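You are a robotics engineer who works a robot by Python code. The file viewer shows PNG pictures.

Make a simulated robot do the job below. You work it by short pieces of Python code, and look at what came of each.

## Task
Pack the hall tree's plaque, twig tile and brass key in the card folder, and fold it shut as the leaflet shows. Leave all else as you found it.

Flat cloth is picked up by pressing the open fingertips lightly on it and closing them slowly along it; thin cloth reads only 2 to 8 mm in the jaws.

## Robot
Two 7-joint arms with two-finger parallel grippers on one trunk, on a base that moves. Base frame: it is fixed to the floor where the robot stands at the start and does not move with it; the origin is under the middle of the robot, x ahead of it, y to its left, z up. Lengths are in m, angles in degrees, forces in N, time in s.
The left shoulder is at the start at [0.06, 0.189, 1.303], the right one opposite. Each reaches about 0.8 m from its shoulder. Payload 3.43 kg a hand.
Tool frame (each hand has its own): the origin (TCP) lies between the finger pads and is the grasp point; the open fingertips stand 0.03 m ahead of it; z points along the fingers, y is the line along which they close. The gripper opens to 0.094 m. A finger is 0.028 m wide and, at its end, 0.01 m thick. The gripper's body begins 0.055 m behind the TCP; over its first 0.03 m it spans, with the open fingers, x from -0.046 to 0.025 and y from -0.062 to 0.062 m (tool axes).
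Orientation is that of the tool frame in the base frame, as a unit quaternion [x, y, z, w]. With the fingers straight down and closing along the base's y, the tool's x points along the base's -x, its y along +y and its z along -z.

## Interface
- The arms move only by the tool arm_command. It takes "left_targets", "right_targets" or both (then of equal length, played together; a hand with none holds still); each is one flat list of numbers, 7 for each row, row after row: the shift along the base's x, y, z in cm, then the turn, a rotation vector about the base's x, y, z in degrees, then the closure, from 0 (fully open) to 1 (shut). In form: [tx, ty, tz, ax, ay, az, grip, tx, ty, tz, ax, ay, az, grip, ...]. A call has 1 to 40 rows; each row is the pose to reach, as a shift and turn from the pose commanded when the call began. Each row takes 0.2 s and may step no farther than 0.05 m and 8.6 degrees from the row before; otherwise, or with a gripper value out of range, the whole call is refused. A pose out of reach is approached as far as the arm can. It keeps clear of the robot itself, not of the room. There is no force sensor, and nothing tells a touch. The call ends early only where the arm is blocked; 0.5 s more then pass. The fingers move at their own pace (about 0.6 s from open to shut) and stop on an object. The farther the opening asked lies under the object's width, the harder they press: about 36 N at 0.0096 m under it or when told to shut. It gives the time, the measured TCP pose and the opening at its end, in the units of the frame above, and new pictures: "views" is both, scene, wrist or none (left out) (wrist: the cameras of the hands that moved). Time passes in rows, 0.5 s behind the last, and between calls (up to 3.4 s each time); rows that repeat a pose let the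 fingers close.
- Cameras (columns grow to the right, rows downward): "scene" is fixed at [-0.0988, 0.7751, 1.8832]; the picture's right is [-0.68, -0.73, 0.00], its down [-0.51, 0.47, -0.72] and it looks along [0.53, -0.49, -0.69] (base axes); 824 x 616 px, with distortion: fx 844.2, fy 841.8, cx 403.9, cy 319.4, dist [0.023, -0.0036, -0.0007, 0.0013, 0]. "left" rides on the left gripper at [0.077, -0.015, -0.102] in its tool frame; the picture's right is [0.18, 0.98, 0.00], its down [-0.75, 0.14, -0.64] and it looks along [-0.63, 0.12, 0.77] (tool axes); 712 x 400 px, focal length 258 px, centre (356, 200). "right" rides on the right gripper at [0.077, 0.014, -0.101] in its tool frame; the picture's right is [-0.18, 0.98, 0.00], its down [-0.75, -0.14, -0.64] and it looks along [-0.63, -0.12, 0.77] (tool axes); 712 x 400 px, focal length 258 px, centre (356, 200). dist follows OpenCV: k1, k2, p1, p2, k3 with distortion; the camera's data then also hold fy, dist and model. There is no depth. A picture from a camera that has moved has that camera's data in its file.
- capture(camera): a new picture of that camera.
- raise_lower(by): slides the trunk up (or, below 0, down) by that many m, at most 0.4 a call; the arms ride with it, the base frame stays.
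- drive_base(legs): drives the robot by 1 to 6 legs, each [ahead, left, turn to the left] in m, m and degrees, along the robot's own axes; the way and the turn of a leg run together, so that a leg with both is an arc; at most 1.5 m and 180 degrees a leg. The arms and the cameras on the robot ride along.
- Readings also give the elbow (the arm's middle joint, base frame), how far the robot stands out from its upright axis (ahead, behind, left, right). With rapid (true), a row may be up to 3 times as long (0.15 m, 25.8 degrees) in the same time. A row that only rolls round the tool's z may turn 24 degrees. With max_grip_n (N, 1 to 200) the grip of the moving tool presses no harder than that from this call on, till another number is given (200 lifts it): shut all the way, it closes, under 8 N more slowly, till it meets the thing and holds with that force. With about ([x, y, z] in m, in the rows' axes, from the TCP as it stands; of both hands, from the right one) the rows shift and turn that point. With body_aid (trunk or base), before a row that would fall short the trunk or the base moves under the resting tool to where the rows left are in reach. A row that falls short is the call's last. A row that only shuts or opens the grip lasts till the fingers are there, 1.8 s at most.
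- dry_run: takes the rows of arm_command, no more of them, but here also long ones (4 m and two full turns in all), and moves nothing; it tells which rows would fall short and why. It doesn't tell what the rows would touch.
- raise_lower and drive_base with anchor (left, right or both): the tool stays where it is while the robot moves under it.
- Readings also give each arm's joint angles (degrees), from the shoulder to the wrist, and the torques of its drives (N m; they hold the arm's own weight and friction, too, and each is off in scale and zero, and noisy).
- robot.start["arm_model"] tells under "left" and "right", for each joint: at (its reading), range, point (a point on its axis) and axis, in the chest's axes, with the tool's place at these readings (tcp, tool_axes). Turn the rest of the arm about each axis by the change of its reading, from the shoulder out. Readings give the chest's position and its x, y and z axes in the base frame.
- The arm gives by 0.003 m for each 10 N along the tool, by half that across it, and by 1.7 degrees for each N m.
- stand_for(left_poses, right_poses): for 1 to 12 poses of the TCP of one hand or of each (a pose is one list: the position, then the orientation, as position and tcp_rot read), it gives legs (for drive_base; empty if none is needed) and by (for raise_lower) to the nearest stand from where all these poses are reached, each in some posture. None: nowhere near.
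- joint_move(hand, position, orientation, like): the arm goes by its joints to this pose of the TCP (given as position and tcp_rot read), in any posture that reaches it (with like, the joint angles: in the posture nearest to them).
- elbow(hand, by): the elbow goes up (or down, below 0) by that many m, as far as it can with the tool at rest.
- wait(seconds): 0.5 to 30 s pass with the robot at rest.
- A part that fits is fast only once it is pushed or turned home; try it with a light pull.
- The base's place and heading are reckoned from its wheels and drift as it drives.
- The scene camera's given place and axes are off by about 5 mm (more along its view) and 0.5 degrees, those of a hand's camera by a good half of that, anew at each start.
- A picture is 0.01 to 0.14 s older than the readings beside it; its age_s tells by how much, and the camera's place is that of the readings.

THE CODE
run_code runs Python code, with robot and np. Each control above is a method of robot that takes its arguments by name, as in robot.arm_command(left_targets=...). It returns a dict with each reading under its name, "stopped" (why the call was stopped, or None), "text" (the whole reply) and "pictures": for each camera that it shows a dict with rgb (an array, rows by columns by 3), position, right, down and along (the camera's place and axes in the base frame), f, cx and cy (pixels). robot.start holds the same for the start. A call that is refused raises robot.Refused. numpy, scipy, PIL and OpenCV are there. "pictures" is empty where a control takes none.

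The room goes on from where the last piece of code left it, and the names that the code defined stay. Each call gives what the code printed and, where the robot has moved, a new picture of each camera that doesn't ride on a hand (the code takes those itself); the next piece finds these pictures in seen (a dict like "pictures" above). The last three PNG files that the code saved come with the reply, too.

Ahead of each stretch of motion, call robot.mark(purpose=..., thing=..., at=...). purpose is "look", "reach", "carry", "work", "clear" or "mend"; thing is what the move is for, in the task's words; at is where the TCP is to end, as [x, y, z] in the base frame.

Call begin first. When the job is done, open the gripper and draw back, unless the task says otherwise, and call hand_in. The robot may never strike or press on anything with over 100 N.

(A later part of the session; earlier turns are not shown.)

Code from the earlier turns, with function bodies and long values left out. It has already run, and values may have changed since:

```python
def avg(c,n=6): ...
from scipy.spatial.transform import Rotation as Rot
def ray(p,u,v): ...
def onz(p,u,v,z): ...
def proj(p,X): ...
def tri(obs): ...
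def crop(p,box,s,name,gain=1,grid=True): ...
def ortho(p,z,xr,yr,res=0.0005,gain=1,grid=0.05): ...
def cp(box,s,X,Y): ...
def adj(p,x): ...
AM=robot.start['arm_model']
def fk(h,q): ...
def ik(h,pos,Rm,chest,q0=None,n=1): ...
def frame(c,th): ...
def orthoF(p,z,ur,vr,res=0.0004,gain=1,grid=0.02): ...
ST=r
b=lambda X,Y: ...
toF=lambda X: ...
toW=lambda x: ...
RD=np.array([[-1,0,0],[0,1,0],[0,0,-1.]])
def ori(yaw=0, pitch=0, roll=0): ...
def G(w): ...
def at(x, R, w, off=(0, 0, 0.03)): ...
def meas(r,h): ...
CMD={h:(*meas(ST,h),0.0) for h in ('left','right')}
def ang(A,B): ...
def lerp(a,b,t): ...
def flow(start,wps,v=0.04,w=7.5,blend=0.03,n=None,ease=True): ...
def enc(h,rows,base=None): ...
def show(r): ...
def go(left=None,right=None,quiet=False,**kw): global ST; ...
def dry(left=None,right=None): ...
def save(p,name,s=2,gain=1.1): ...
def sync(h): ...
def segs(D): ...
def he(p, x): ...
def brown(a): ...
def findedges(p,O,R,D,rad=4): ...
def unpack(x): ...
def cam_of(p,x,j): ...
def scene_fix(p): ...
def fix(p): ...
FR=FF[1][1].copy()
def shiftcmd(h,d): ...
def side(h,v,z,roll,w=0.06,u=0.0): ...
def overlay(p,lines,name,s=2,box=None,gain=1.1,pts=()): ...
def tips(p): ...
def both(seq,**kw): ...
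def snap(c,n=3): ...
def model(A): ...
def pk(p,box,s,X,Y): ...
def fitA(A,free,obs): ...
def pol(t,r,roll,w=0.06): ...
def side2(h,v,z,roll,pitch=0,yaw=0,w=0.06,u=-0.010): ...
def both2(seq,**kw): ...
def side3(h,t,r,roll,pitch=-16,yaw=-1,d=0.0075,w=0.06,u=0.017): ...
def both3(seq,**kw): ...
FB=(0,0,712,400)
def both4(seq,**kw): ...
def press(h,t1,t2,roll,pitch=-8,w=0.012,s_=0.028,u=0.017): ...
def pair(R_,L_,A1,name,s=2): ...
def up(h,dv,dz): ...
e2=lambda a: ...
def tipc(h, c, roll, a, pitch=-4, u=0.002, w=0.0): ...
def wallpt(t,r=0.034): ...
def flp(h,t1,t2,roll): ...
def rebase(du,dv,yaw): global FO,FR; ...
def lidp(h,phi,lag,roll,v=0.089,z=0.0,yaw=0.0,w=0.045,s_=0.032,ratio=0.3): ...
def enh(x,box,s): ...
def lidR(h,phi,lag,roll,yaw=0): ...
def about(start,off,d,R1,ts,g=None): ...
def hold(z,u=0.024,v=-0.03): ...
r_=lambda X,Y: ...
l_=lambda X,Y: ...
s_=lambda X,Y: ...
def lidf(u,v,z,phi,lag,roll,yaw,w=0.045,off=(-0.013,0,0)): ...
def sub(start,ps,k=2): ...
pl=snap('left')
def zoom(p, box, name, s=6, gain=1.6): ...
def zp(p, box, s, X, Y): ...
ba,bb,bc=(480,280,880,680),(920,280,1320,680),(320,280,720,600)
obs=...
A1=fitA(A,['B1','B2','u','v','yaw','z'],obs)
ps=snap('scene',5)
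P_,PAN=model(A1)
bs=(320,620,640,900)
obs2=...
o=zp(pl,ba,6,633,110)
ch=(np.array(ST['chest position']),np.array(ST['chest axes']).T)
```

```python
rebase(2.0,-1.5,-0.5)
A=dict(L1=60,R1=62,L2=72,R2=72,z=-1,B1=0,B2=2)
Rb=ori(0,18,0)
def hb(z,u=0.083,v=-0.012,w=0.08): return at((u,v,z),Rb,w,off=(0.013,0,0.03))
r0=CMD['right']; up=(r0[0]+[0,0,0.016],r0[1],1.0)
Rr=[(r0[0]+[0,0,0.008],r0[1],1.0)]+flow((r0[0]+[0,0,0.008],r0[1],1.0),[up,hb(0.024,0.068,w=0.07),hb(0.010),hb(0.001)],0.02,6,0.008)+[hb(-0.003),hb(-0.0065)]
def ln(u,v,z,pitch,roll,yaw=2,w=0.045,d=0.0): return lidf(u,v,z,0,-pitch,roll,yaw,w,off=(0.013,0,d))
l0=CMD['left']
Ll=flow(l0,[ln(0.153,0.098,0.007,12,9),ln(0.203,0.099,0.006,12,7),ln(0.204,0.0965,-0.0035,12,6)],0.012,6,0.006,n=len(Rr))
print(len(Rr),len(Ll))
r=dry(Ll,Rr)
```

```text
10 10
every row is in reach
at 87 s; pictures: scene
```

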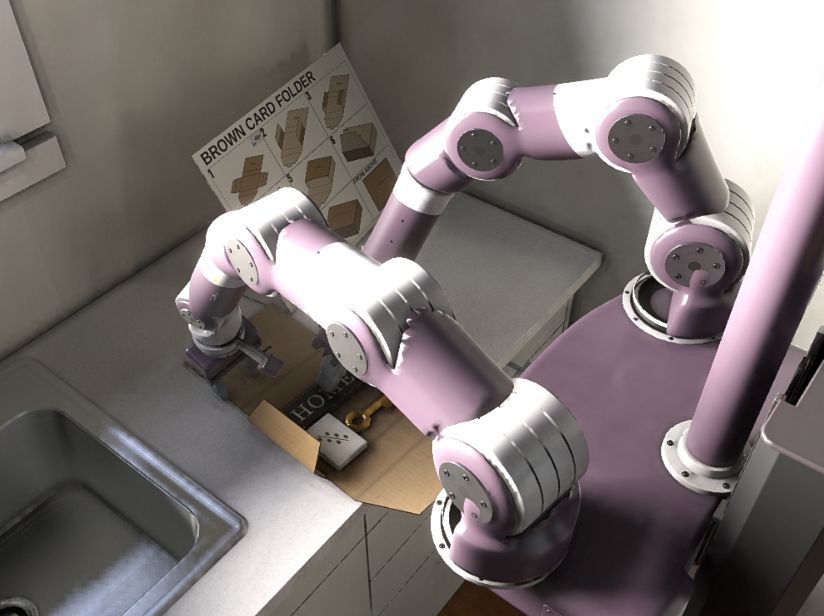

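```python
WL=0.06
def ln(u,v,z,pitch,roll,yaw=2,w=WL,d=0.0): return lidf(u,v,z,0,-pitch,roll,yaw,w,off=(0.013,0,d))
Ll=flow(l0,[ln(0.153,0.101,0.007,12,9,w=0.05),ln(0.203,0.100,0.006,12,7),ln(0.204,0.0968,-0.0035,12,6)],0.012,6,0.006,n=len(Rr))
def tipsP(p):
    w=0.094*(1-p[2]); return np.array([toF(p[0]+p[1]@np.array([x,y*(w/2+e),0.03])) for x in(-0.014,0.014) for y in(-1,1) for e in (0,0.0075)])*1000
for p in Rr:
    t=tipsP(p); i=t[:,2].argmin(); print(t[i].round(1),end=' ')
robot.mark(purpose='mend',thing='card folder lid',at=list(Ll[-1][0]))
r=go(Ll,Rr)
pl=snap('left'); pr=snap('right')
P_,PAN=model(A)
overlay(pl,PAN,'l.png',2,pts=tips(pl))
overlay(pr,PAN,'r.png',2,pts=tips(pr))
zoom(pl,(420,280,820,680),'a.png',6)
```

```text
[ 27.8 -19.7  16.3] [ 30.  -21.6  22.7] [ 41.  -30.7  21.4] [ 51.7 -40.2  20.9] [ 62.2 -49.8  22.1] [ 75.8 -49.9  15.5] [ 82.  -52.    5.8] [ 82.  -52.    0.7] [ 82.  -52.   -3.3] [ 82.  -52.   -6.8] left tip [218.3  67.2   3.6] err [ 0.4 -0.6  1.3] aerr [ 0.2 -0.3 -0.2] w 0.0592 q [-9.7, 88.7, -3.5, 42.3, 6.4, 39.7, 3.6] tq [-0.18, -18.81, -9.93, -3.9, 0.03, -0.39, 0.03]
right tip [ 95.3 -11.8   4.3] err [-0.2  0.2  6.8] aerr [-0.  -0.4  0.1] w 0.0802 q [-25.9, 75.2, -11.7, 95.8, 115.4, -10.1, -87.3] tq [-2.5, -8.01, -2.73, -0.1, 0.43, 0.53, -0.1]
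at 89 s; pictures: scene, l.png, r.png, a.png
```

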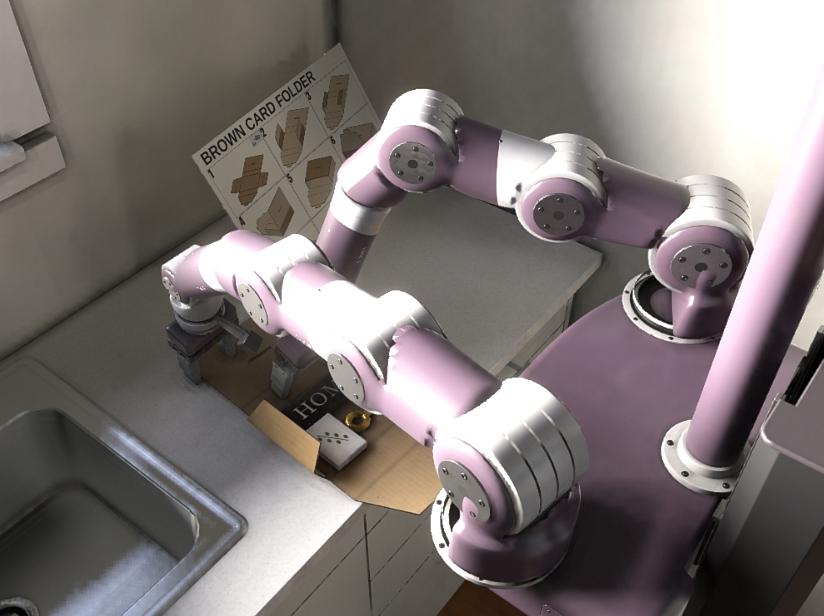

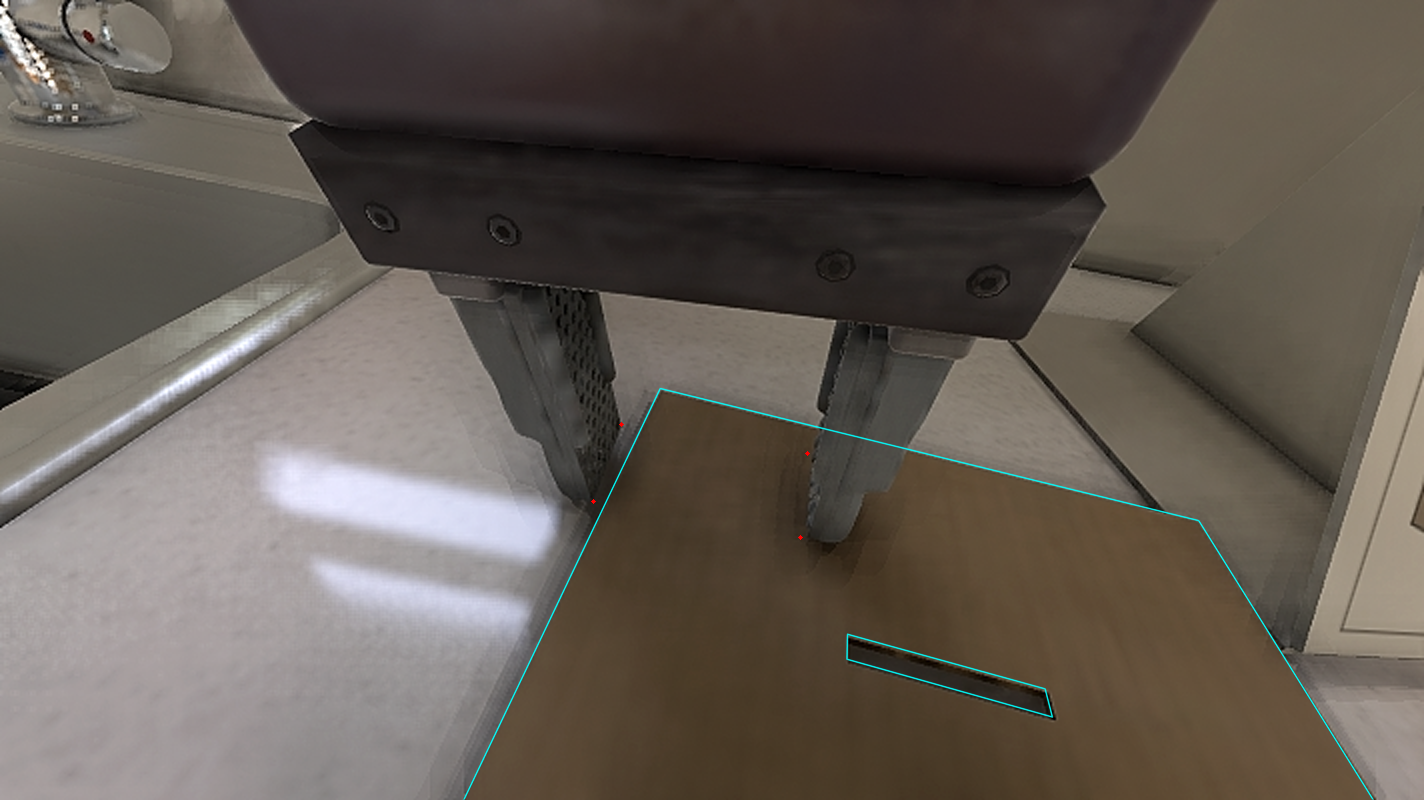

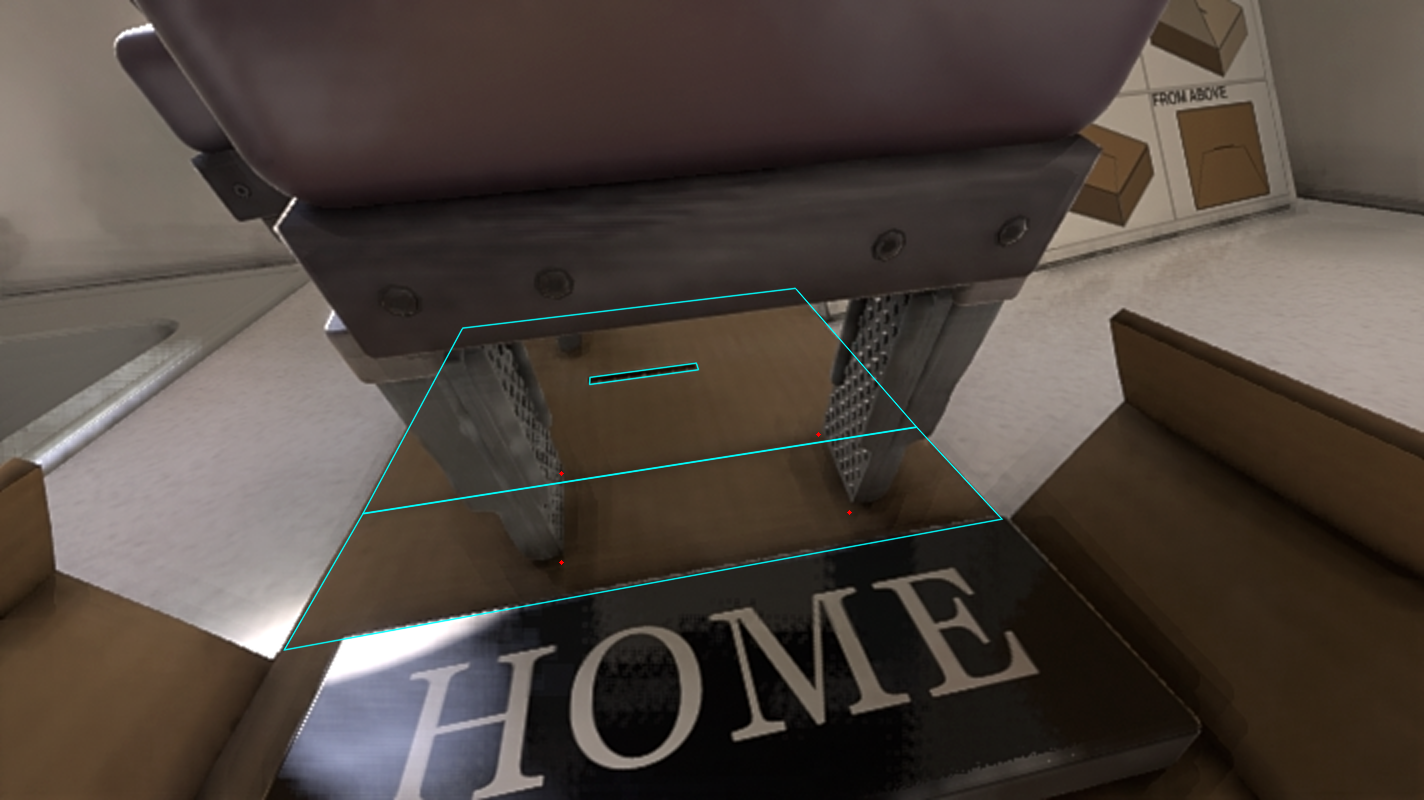

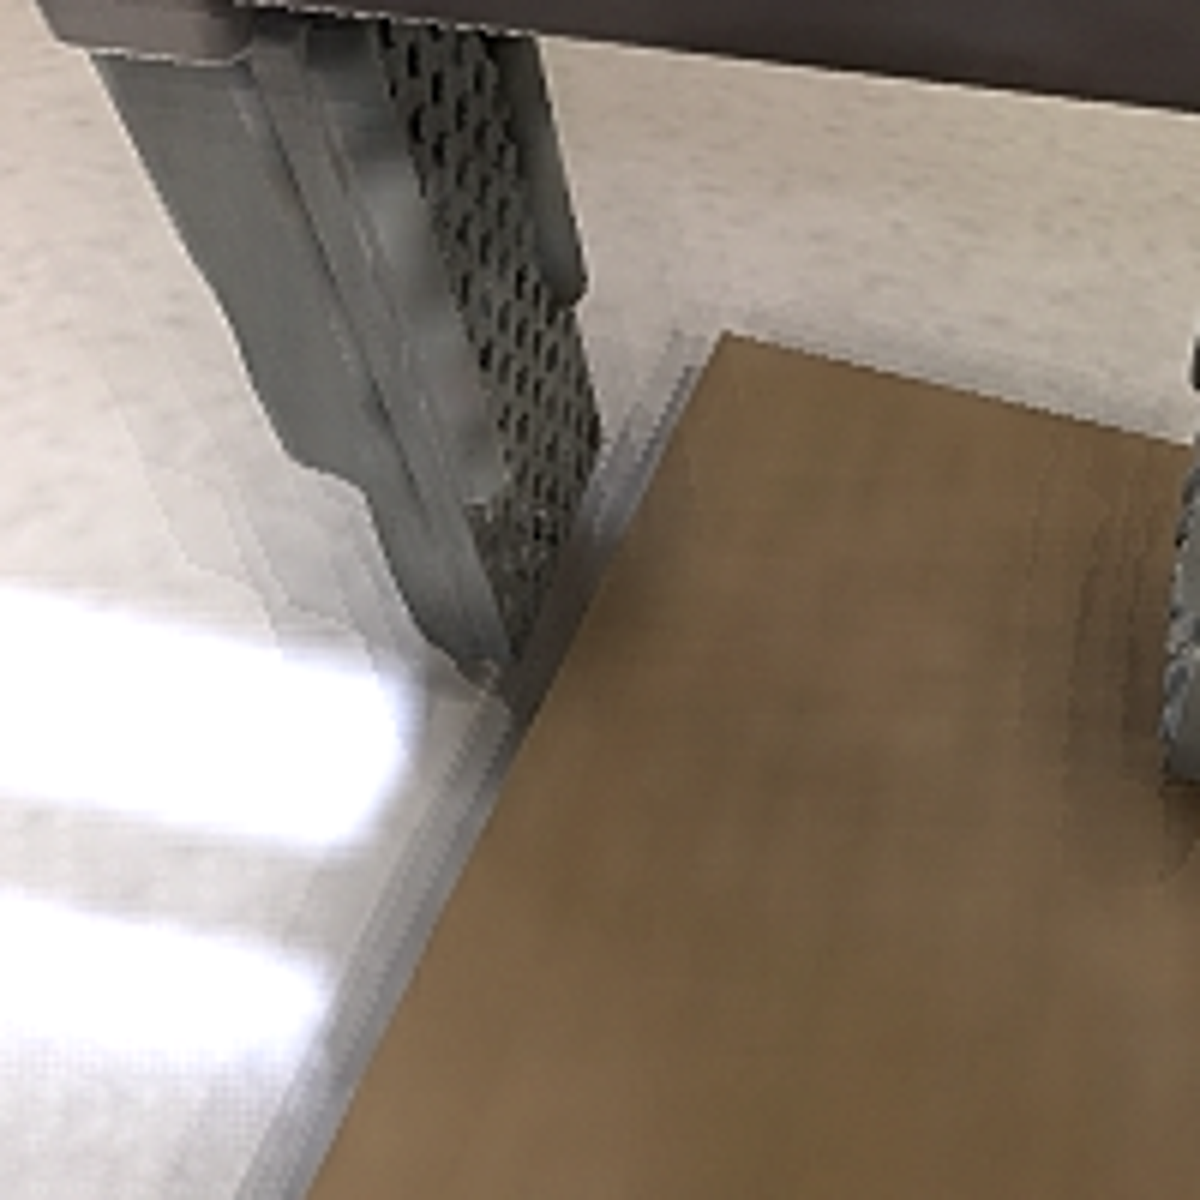

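```python
WL=0.03
def larc(phi,lag,roll,yaw,v,s=0.0875,d=0.002,dz=-0.0015):
    c=np.array([0.1169,-0.001])+s*e2(phi)-0.001*e2(phi+90)
    return lidf(c[0],v,c[1]+dz,phi,lag,roll,yaw,WL,off=(0.013,0,d))
TAB=[(2,-10,11,2,0.0885),(4,-9,12,2,0.0882),(7,-7.5,14,2,0.088),(11,-5.5,17,2,0.0878),(15,-3,21,1.5,0.0877),(20,0,26,1,0.0876),(26,4,31,0,0.0875),(33,9,37,-1,0.0874),(41,14,43,-1.5,0.0873),(50,20,49,-2,0.087),(59,26,55,-2,0.0865),(68,32,60,-2,0.086),(77,38,65,-2,0.0855),(84,42,68,-2,0.085)]
arc=[larc(*t) for t in TAB]
P1=ln(0.204,0.0975,0.002,12,11,w=WL)
pre=[(P1[0],P1[1],CMD['left'][2]),P1,ln(0.204,0.0965,-0.0026,12,11,w=WL),ln(0.204,0.0925,-0.0027,12,11,w=WL),ln(0.204,0.0897,-0.0027,12,11,w=WL),ln(0.204,0.0885,-0.0027,12,11,w=WL)]
print((toF(pre[-1][0])*1000).round(1),(toF(arc[0][0])*1000).round(1))
def hand_pts(p,h):
    w=0.094*(1-p[2]); L=[]
    for x in(-0.014,0.014):
        for y in(-1,1):
            for e,z in((0,0.03),(0.01,0.03),(0.014,0.01),(0.02,-0.04),(0,-0.04)): L.append((x,y*(w/2+e),z))
    for x in(-0.046,0.025):
        for y in(-0.062,0.062):
            for z in(-0.055,-0.115): L.append((x,y,z))
    cy=-0.015 if h=='left' else 0.014
    for a in(-1,1):
        for b in(-1,1):
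            for c in(-1,1): L.append((0.077+0.02*a,cy+0.02*b,-0.102+0.02*c))
    return np.array([toF(p[0]+p[1]@np.array(x)) for x in L])
q=ST['left_joint angles']; ch=(np.array(ST['chest position']),np.array(ST['chest axes']).T)
for t,p in zip(TAB,arc):
    e,q=ik('left',p[0],p[1],ch,q)[0]
    H=hand_pts(p,'left'); i=H[:,1].argmin(); j=H[20:,2].argmin()+20
    print(t[0],round(e,2),q.round(0),'innermost',(H[i]*1000).round(0),'lowest body',(H[j]*1000).round(0), 'body inner',(H[20:][H[20:,1].argmin()]*1000).round(0))
H=hand_pts(CMD['right'],'right'); print((H[20:28]*1000).round(0))
r=dry(pre+arc)
```

```text
[210.8  80.1  31.6] [211.5  79.8  32. ]
2 0.0 [-7. 89. -3. 41. 15. 40. -5.] innermost [177.  27.  92.] lowest body [174. 149.  68.] body inner [177.  27.  92.]
4 0.0 [-6. 87. -2. 44. 18. 38. -8.] innermost [175.  29.  95.] lowest body [173. 150.  69.] body inner [175.  29.  95.]
7 0.0 [ -5.  84.   0.  48.  24.  35. -14.] innermost [171.  32. 101.] lowest body [171. 152.  71.] body inner [171.  32. 101.]
11 0.0 [ -4.  80.   4.  51.  33.  32. -24.] innermost [166.  37. 108.] lowest body [169. 156.  72.] body inner [166.  37. 108.]
15 0.0 [ -2.  77.   7.  52.  42.  33. -36.] innermost [160.  45. 116.] lowest body [169. 161.  72.] body inner [160.  45. 116.]
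20 0.0 [ -0.  75.  10.  52.  52.  36. -48.] innermost [194.  51.  41.] lowest body [168. 166.  73.] body inner [152.  55. 124.]
26 0.0 [  2.  74.  12.  52.  57.  40. -59.] innermost [212.  51.  62.] lowest body [170. 171.  75.] body inner [207.  62. 160.]
33 0.0 [  4.  73.  13.  51.  60.  46. -68.] innermost [202.  51.  74.] lowest body [172. 175.  78.] body inner [193.  68. 171.]
41 0.0 [  5.  72.  15.  51.  63.  51. -78.] innermost [188.  52.  86.] lowest body [173. 178.  83.] body inner [175.  74. 181.]
50 0.0 [  6.  75.   6.  60.  64.  54. -89.] innermost [171.  52.  97.] lowest body [173. 179.  91.] body inner [154.  77. 190.]
59 0.43 [   7.   81.  -12.   75.   66.   54. -101.] innermost [153.  52. 104.] lowest body [ 77. 193.  96.] body inner [131.  79. 195.]
68 0.21 [   7.   78.  -12.   79.   65.   54. -111.] innermost [134.  51. 107.] lowest body [ 75. 201.  99.] body inner [106.  78. 198.]
77 0.0 [   7.   75.  -11.   85.   65.   52. -123.] innermost [114.  51. 107.] lowest body [ 73. 207. 103.] body inner [ 79.  76. 196.]
84 0.0 [   6.   71.  -10.   91.   69.   48. -134.] innermost [ 99.  51. 105.] lowest body [ 68. 209. 106.] body inner [ 58.  73. 191.]
[[113. -74.  93.]
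 [ 94. -74. 150.]
 [113.  50.  93.]
 [ 94.  50. 150.]
 [ 45. -74.  71.]
 [ 27. -74. 128.]
 [ 45.  50.  71.]
 [ 27.  50. 128.]]
every row is in reach
at 89 s; pictures: scene
```

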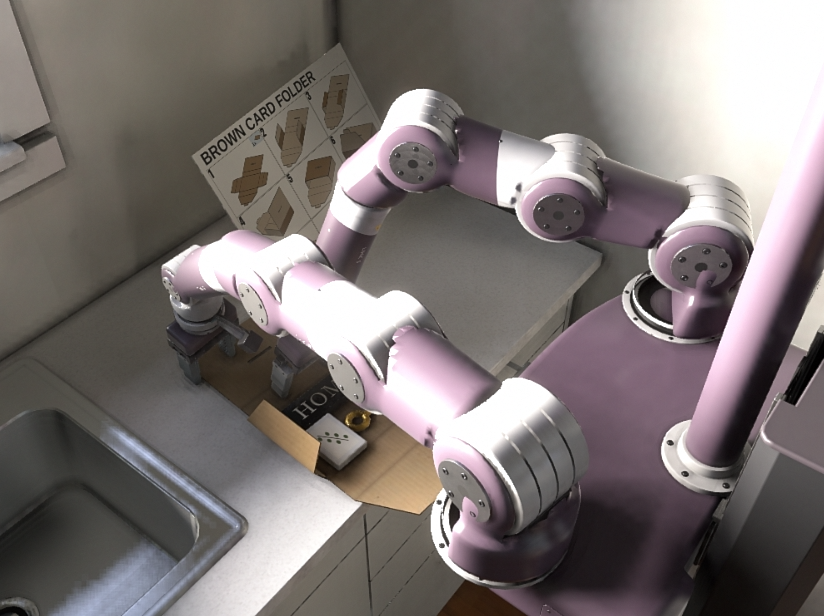

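```python
robot.mark(purpose='work',thing='card folder lid',at=list(arc[5][0]))
r=go(pre+arc[1:6])
pl=snap('left'); pr=snap('right')
P_,PAN=model(dict(A,B2=21))
overlay(pl,PAN,'l.png',2,pts=tips(pl))
overlay(pr,PAN,'r.png',2,pts=tips(pr))
zoom(pl,(480,280,880,680),'a.png',6)
```

```text
left tip [211.5  75.7  36.5] err [0.9 2.  0.9] aerr [ 0.5 -0.8  0.1] w 0.0302 q [-0.6, 74.1, 9.7, 54.3, 52.8, 34.2, -50.0] tq [-3.32, -18.06, -9.84, -3.4, 0.86, 1.35, 0.18]
right tip [ 97.1 -13.8   3.8] err [ 1.5 -1.7  6.2] aerr [-0.2 -0.5 -0.5] w 0.08 q [-25.8, 75.2, -11.7, 95.9, 115.4, -10.3, -86.8] tq [-4.94, -8.5, -3.05, -0.66, 0.18, 1.45, -0.27]
at 92 s; pictures: scene, l.png, r.png, a.png
```

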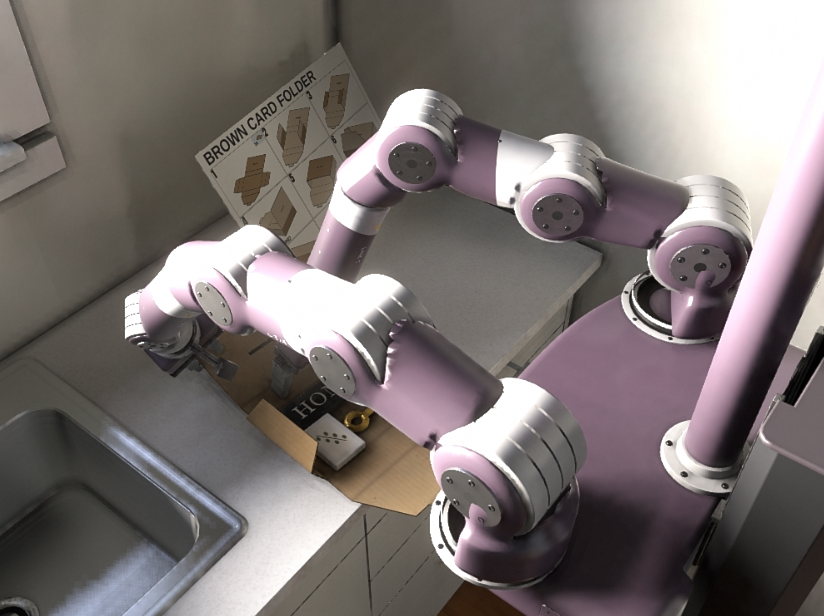

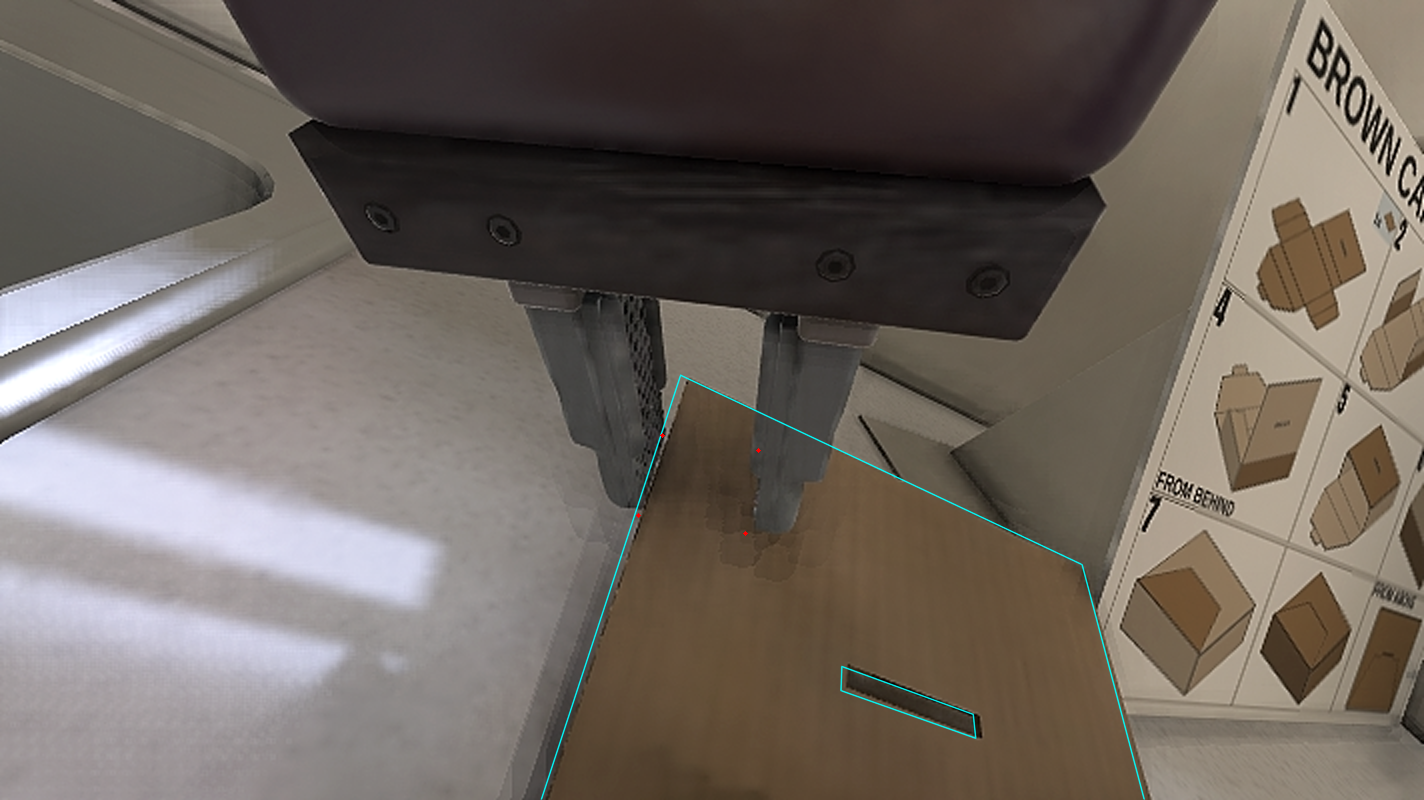

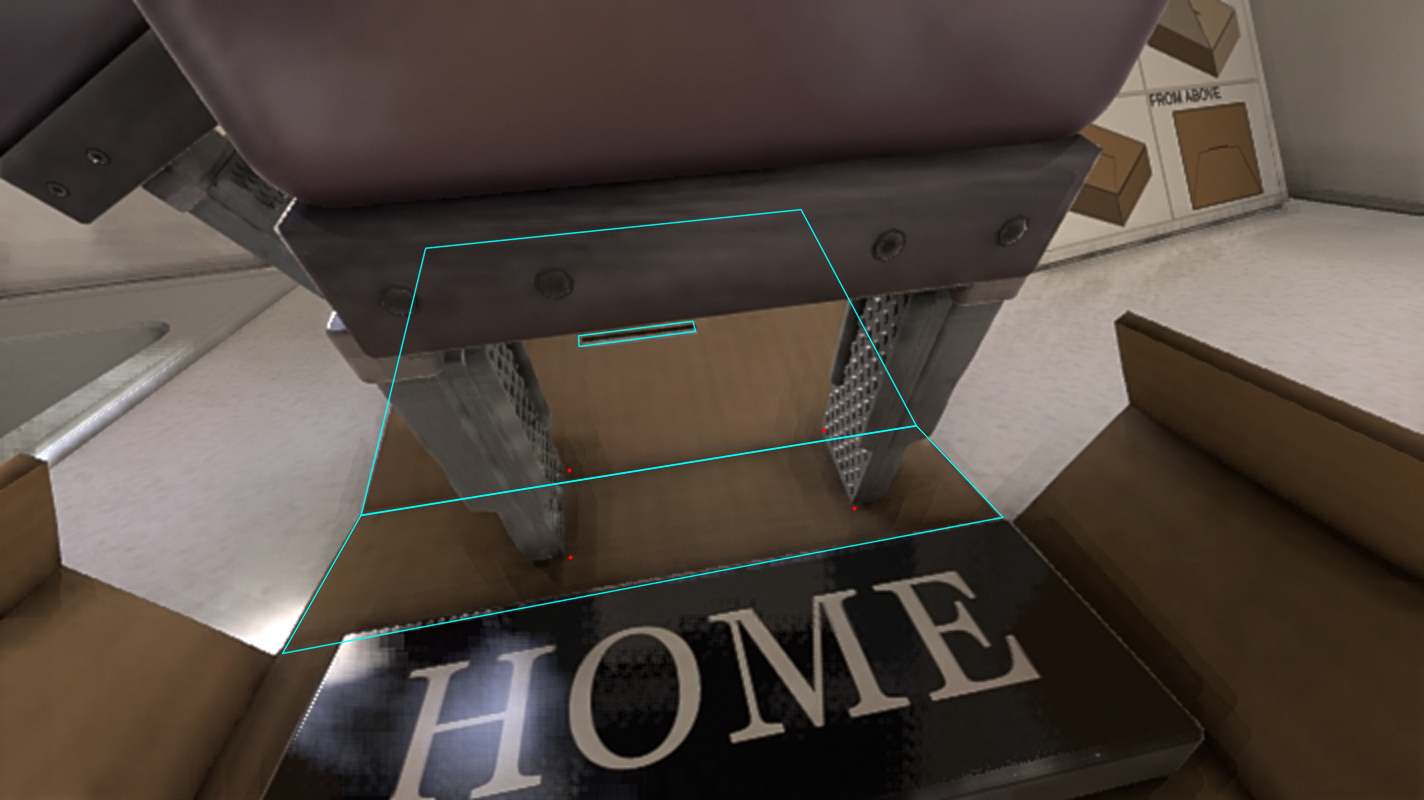

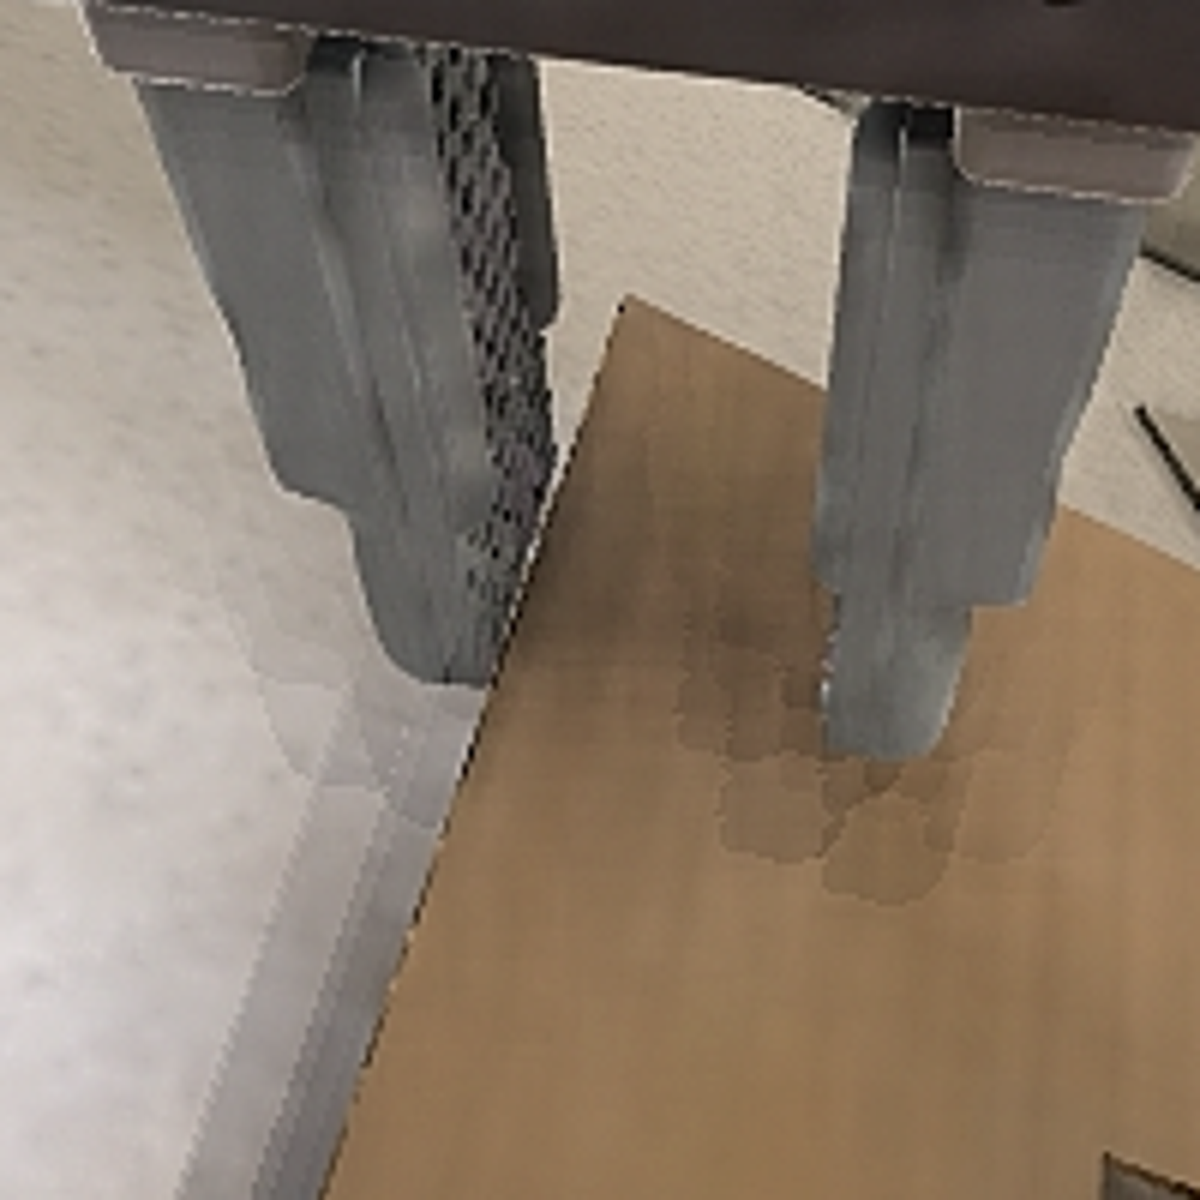

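```python
def camat(p,pose):
    q=dict(fix(p)); P,R=p['tcp']; D=pose[1]@R.T
    q['position']=pose[0]+D@(q['position']-P)
    for k in('right','down','along'): q[k]=D@q[k]
    return q
q0=camat(pl,Ll[-1]); o=pk(pl,FB,2,75,112)
print('tap base',(toF(onz(q0,o[1],o[2],0.9127+0.003))*1000).round(0))
TAB2=[(26,4,31,0,0.0875),(33,9,37,-1,0.0875),(41,14,43,-1.5,0.0877),(48,18,47,-2,0.088),(55,22,51,-2,0.0885),(62,27,55,-2,0.089),(69,32,59,-2,0.0895),(76,37,64,-2,0.090),(82,41,67,-2,0.0905),(85,43,68,-2,0.091)]
arc2=[larc(*t) for t in TAB2]
q=ST['left_joint angles']
for t,p in zip(TAB2,arc2):
    e,q=ik('left',p[0],p[1],ch,q)[0]
    _,_,PP,_=fk('left',q); W=[(toF(ch[0]+ch[1]@x)*1000).round(0) for x in PP[[3,5]]]
    H=hand_pts(p,'left'); i=H[:,1].argmin()
    print(t[0],round(e,2),q.round(0),W,(H[i]*1000).round(0))
prev=CMD['left']
for p in arc2: print(round(ang(prev[1],p[1]),1),end=' '); prev=p
```

```text
tap base [371. 487.   3.]
26 0.0 [  2.  74.  11.  53.  58.  40. -59.] [array([-74., 173., 410.]), array([132., 194., 233.])] [212.  51.  62.]
33 0.0 [  4.  74.  12.  52.  61.  46. -68.] [array([-76., 184., 409.]), array([130., 212., 233.])] [202.  51.  74.]
41 0.0 [  5.  73.  14.  52.  63.  51. -78.] [array([-79., 193., 411.]), array([125., 227., 233.])] [188.  52.  86.]
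48 0.0 [  6.  70.  16.  53.  65.  53. -86.] [array([-81., 198., 418.]), array([118., 234., 235.])] [176.  52.  94.]
55 0.0 [  7.  71.  11.  60.  67.  54. -96.] [array([-81., 202., 429.]), array([110., 240., 237.])] [162.  53. 101.]
62 0.0 [   7.   77.   -7.   75.   67.   54. -106.] [array([-77., 205., 444.]), array([103., 241., 243.])] [147.  54. 105.]
69 0.0 [   7.   75.   -6.   78.   67.   53. -113.] [array([-79., 205., 455.]), array([ 96., 240., 249.])] [132.  54. 107.]
76 0.0 [   7.   73.   -6.   81.   66.   52. -122.] [array([-82., 204., 466.]), array([ 88., 238., 256.])] [116.  56. 108.]
82 0.0 [   7.   69.   -4.   85.   67.   49. -130.] [array([-85., 201., 480.]), array([ 75., 233., 261.])] [104.  57. 106.]
85 0.0 [   7.   67.   -3.   88.   69.   47. -135.] [array([-87., 199., 487.]), array([ 66., 229., 264.])] [ 97.  57. 104.]
6.3 7.6 8.1 6.5 6.5 6.8 7.1 7.9 6.3 3.0
at 92 s; pictures: none, as the robot has not moved
```

```python
robot.mark(purpose='work',thing='card folder lid',at=list(arc2[-1][0]))
r=go(arc2)
pl=snap('left'); pr=snap('right')
P_,PAN=model(dict(A,B2=86))
overlay(pl,PAN,'l.png',2,pts=tips(pl))
overlay(pr,PAN,'r.png',2,pts=tips(pr))
```

```text
left tip [115.4  76.3  93.5] err [-0.9  0.7  0.4] aerr [ 0.  -0.5 -0.2] w 0.0296 q [6.6, 53.5, 25.2, 70.4, 66.7, 48.1, -131.9] tq [-0.79, -14.81, -8.64, -2.45, 0.25, 0.78, 0.09]
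right tip [ 97.  -13.5   3.8] err [ 1.3 -1.4  6.2] aerr [-0.1 -0.7 -0.3] w 0.0801 q [-25.9, 75.2, -11.6, 95.8, 115.6, -10.2, -87.2] tq [-4.0, -8.58, -2.88, -0.17, 0.34, 1.04, -0.23]
at 95 s; pictures: scene, l.png, r.png
```

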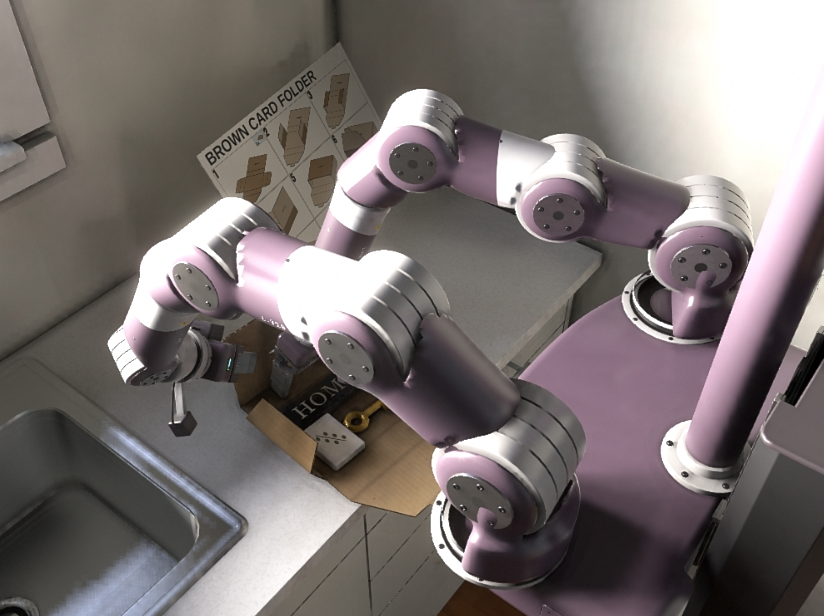

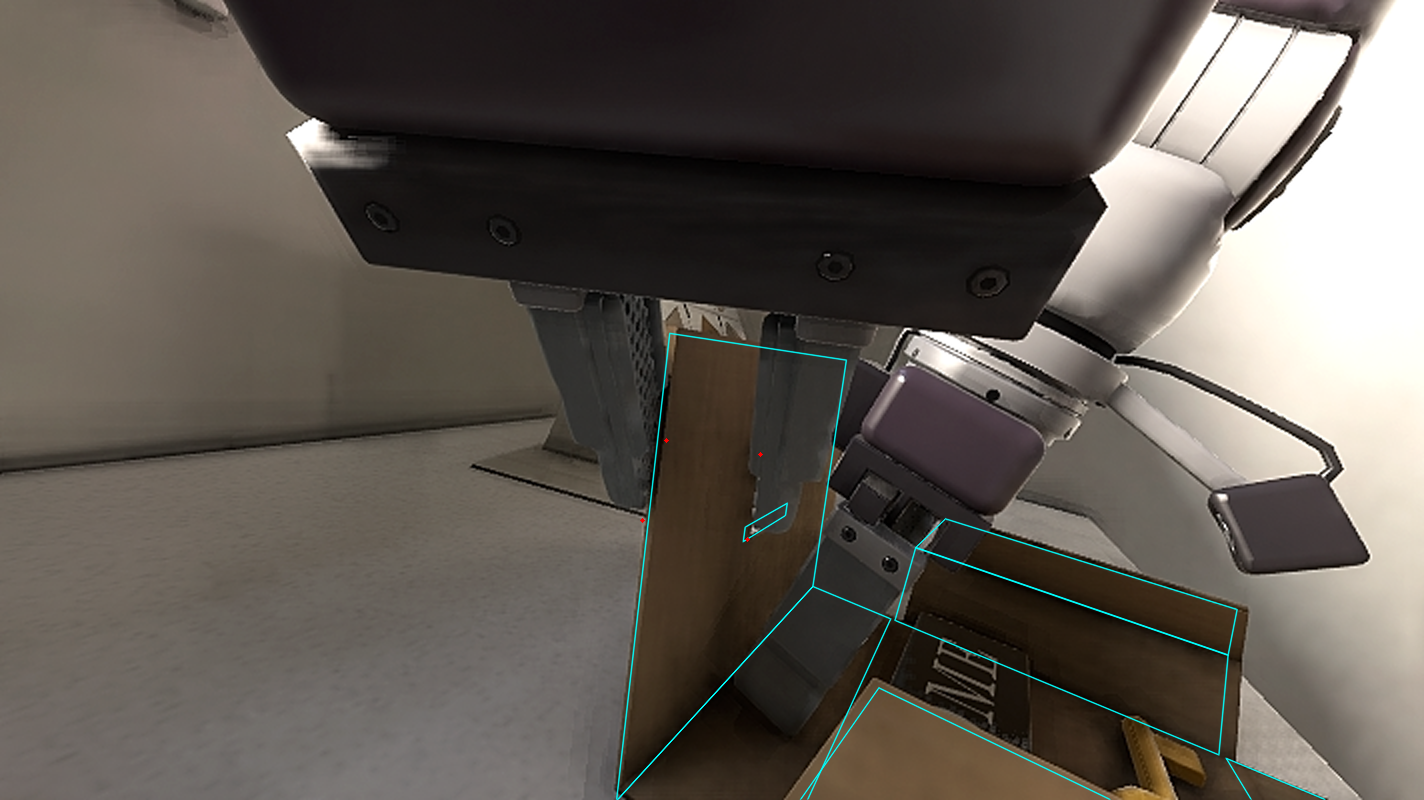

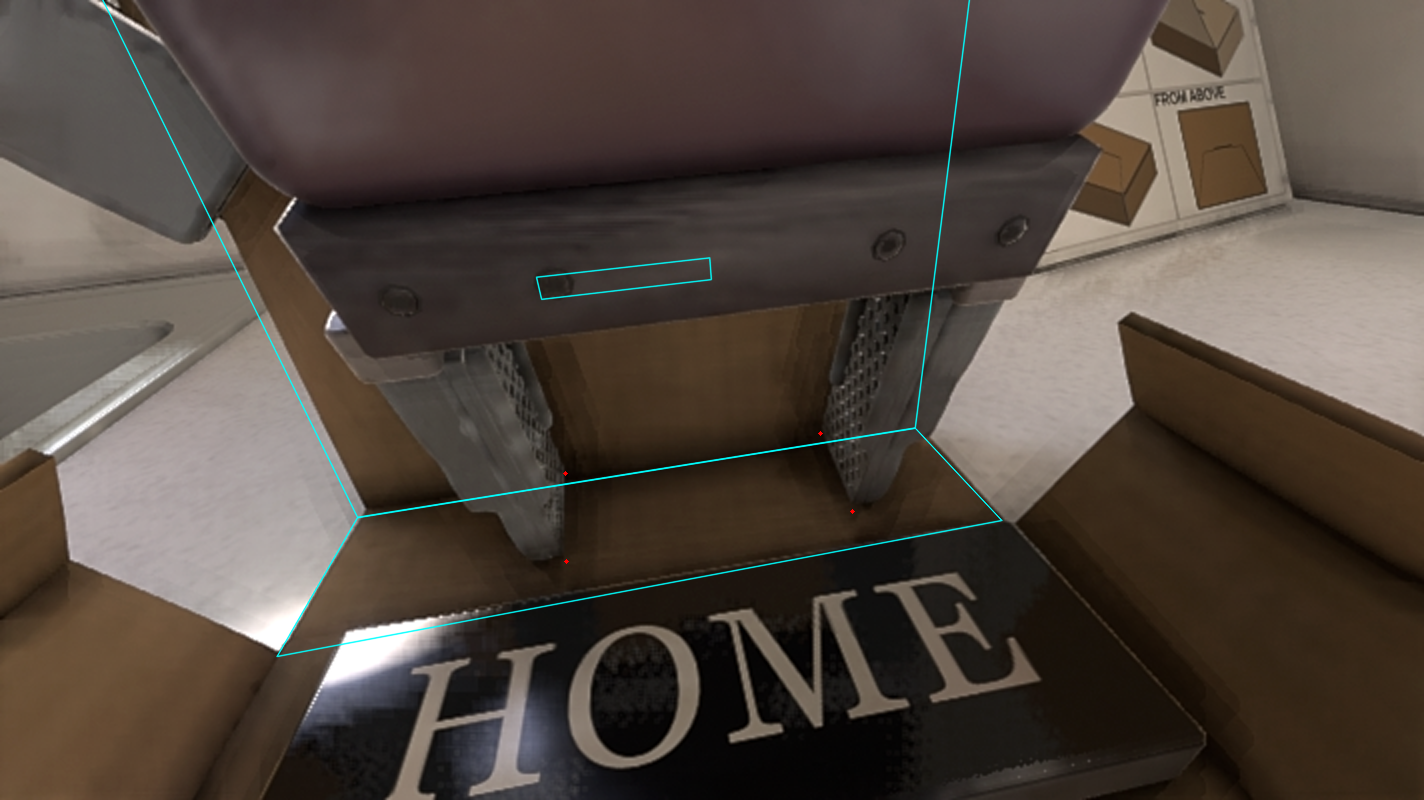

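```python
l0=CMD['left']; R0=l0[1]
def sh(p,d,g=None): return (p[0]+FR@np.array(d,float),p[1],p[2] if g is None else g)
rel=[sh(l0,(0.006,0.002,-0.001)),sh(l0,(0.018,0.008,-0.003)),sh(l0,(0.030,0.018,-0.006)),sh(l0,(0.040,0.032,-0.005)),sh(l0,(0.047,0.043,-0.002)),sh(l0,(0.052,0.047,0.0),1.0)]
r=dry(rel)
print(Rot.from_matrix(FR.T@R0@RD.T).as_euler('zyx',degrees=True))
```

```text
every row is in reach
[-71.11884324 -12.20798122 -41.99098263]
at 95 s; pictures: scene
```

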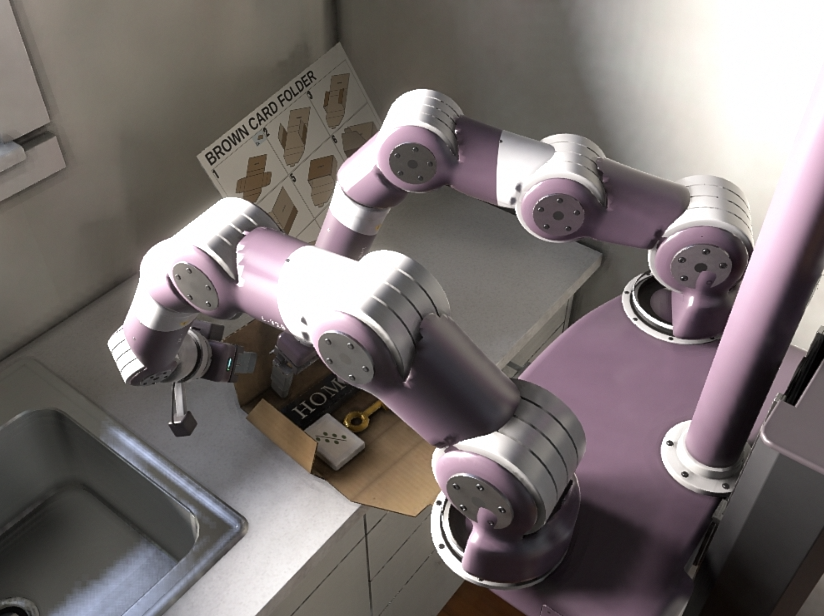

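```python
robot.mark(purpose='reach',thing='card folder lid',at=list(rel[-1][0]))
r=go(rel)
pl=snap('left'); pr=snap('right'); ps=snap('scene')
P_,PAN=model(dict(A,B2=43))
overlay(pl,PAN,'l.png',2,pts=tips(pl))
overlay(pr,PAN,'r.png',2,pts=tips(pr))
```

```text
left tip [167.4 122.5  93.7] err [-0.9 -0.1  0.7] aerr [-0.1 -0.1  0.1] w 0.0 q [10.6, 72.6, 1.9, 63.8, 56.8, 55.3, -120.6] tq [-0.36, -18.08, -9.42, -3.3, 0.69, 0.3, 0.0]
right tip [ 96.8 -13.3   3.8] err [ 1.1 -1.3  6.2] aerr [ 0.  -0.5 -0.2] w 0.0801 q [-25.9, 75.0, -11.2, 95.5, 115.3, -10.2, -87.0] tq [-3.66, -7.8, -2.92, -0.46, 0.23, 0.96, -0.14]
at 96 s; pictures: scene, l.png, r.png
```

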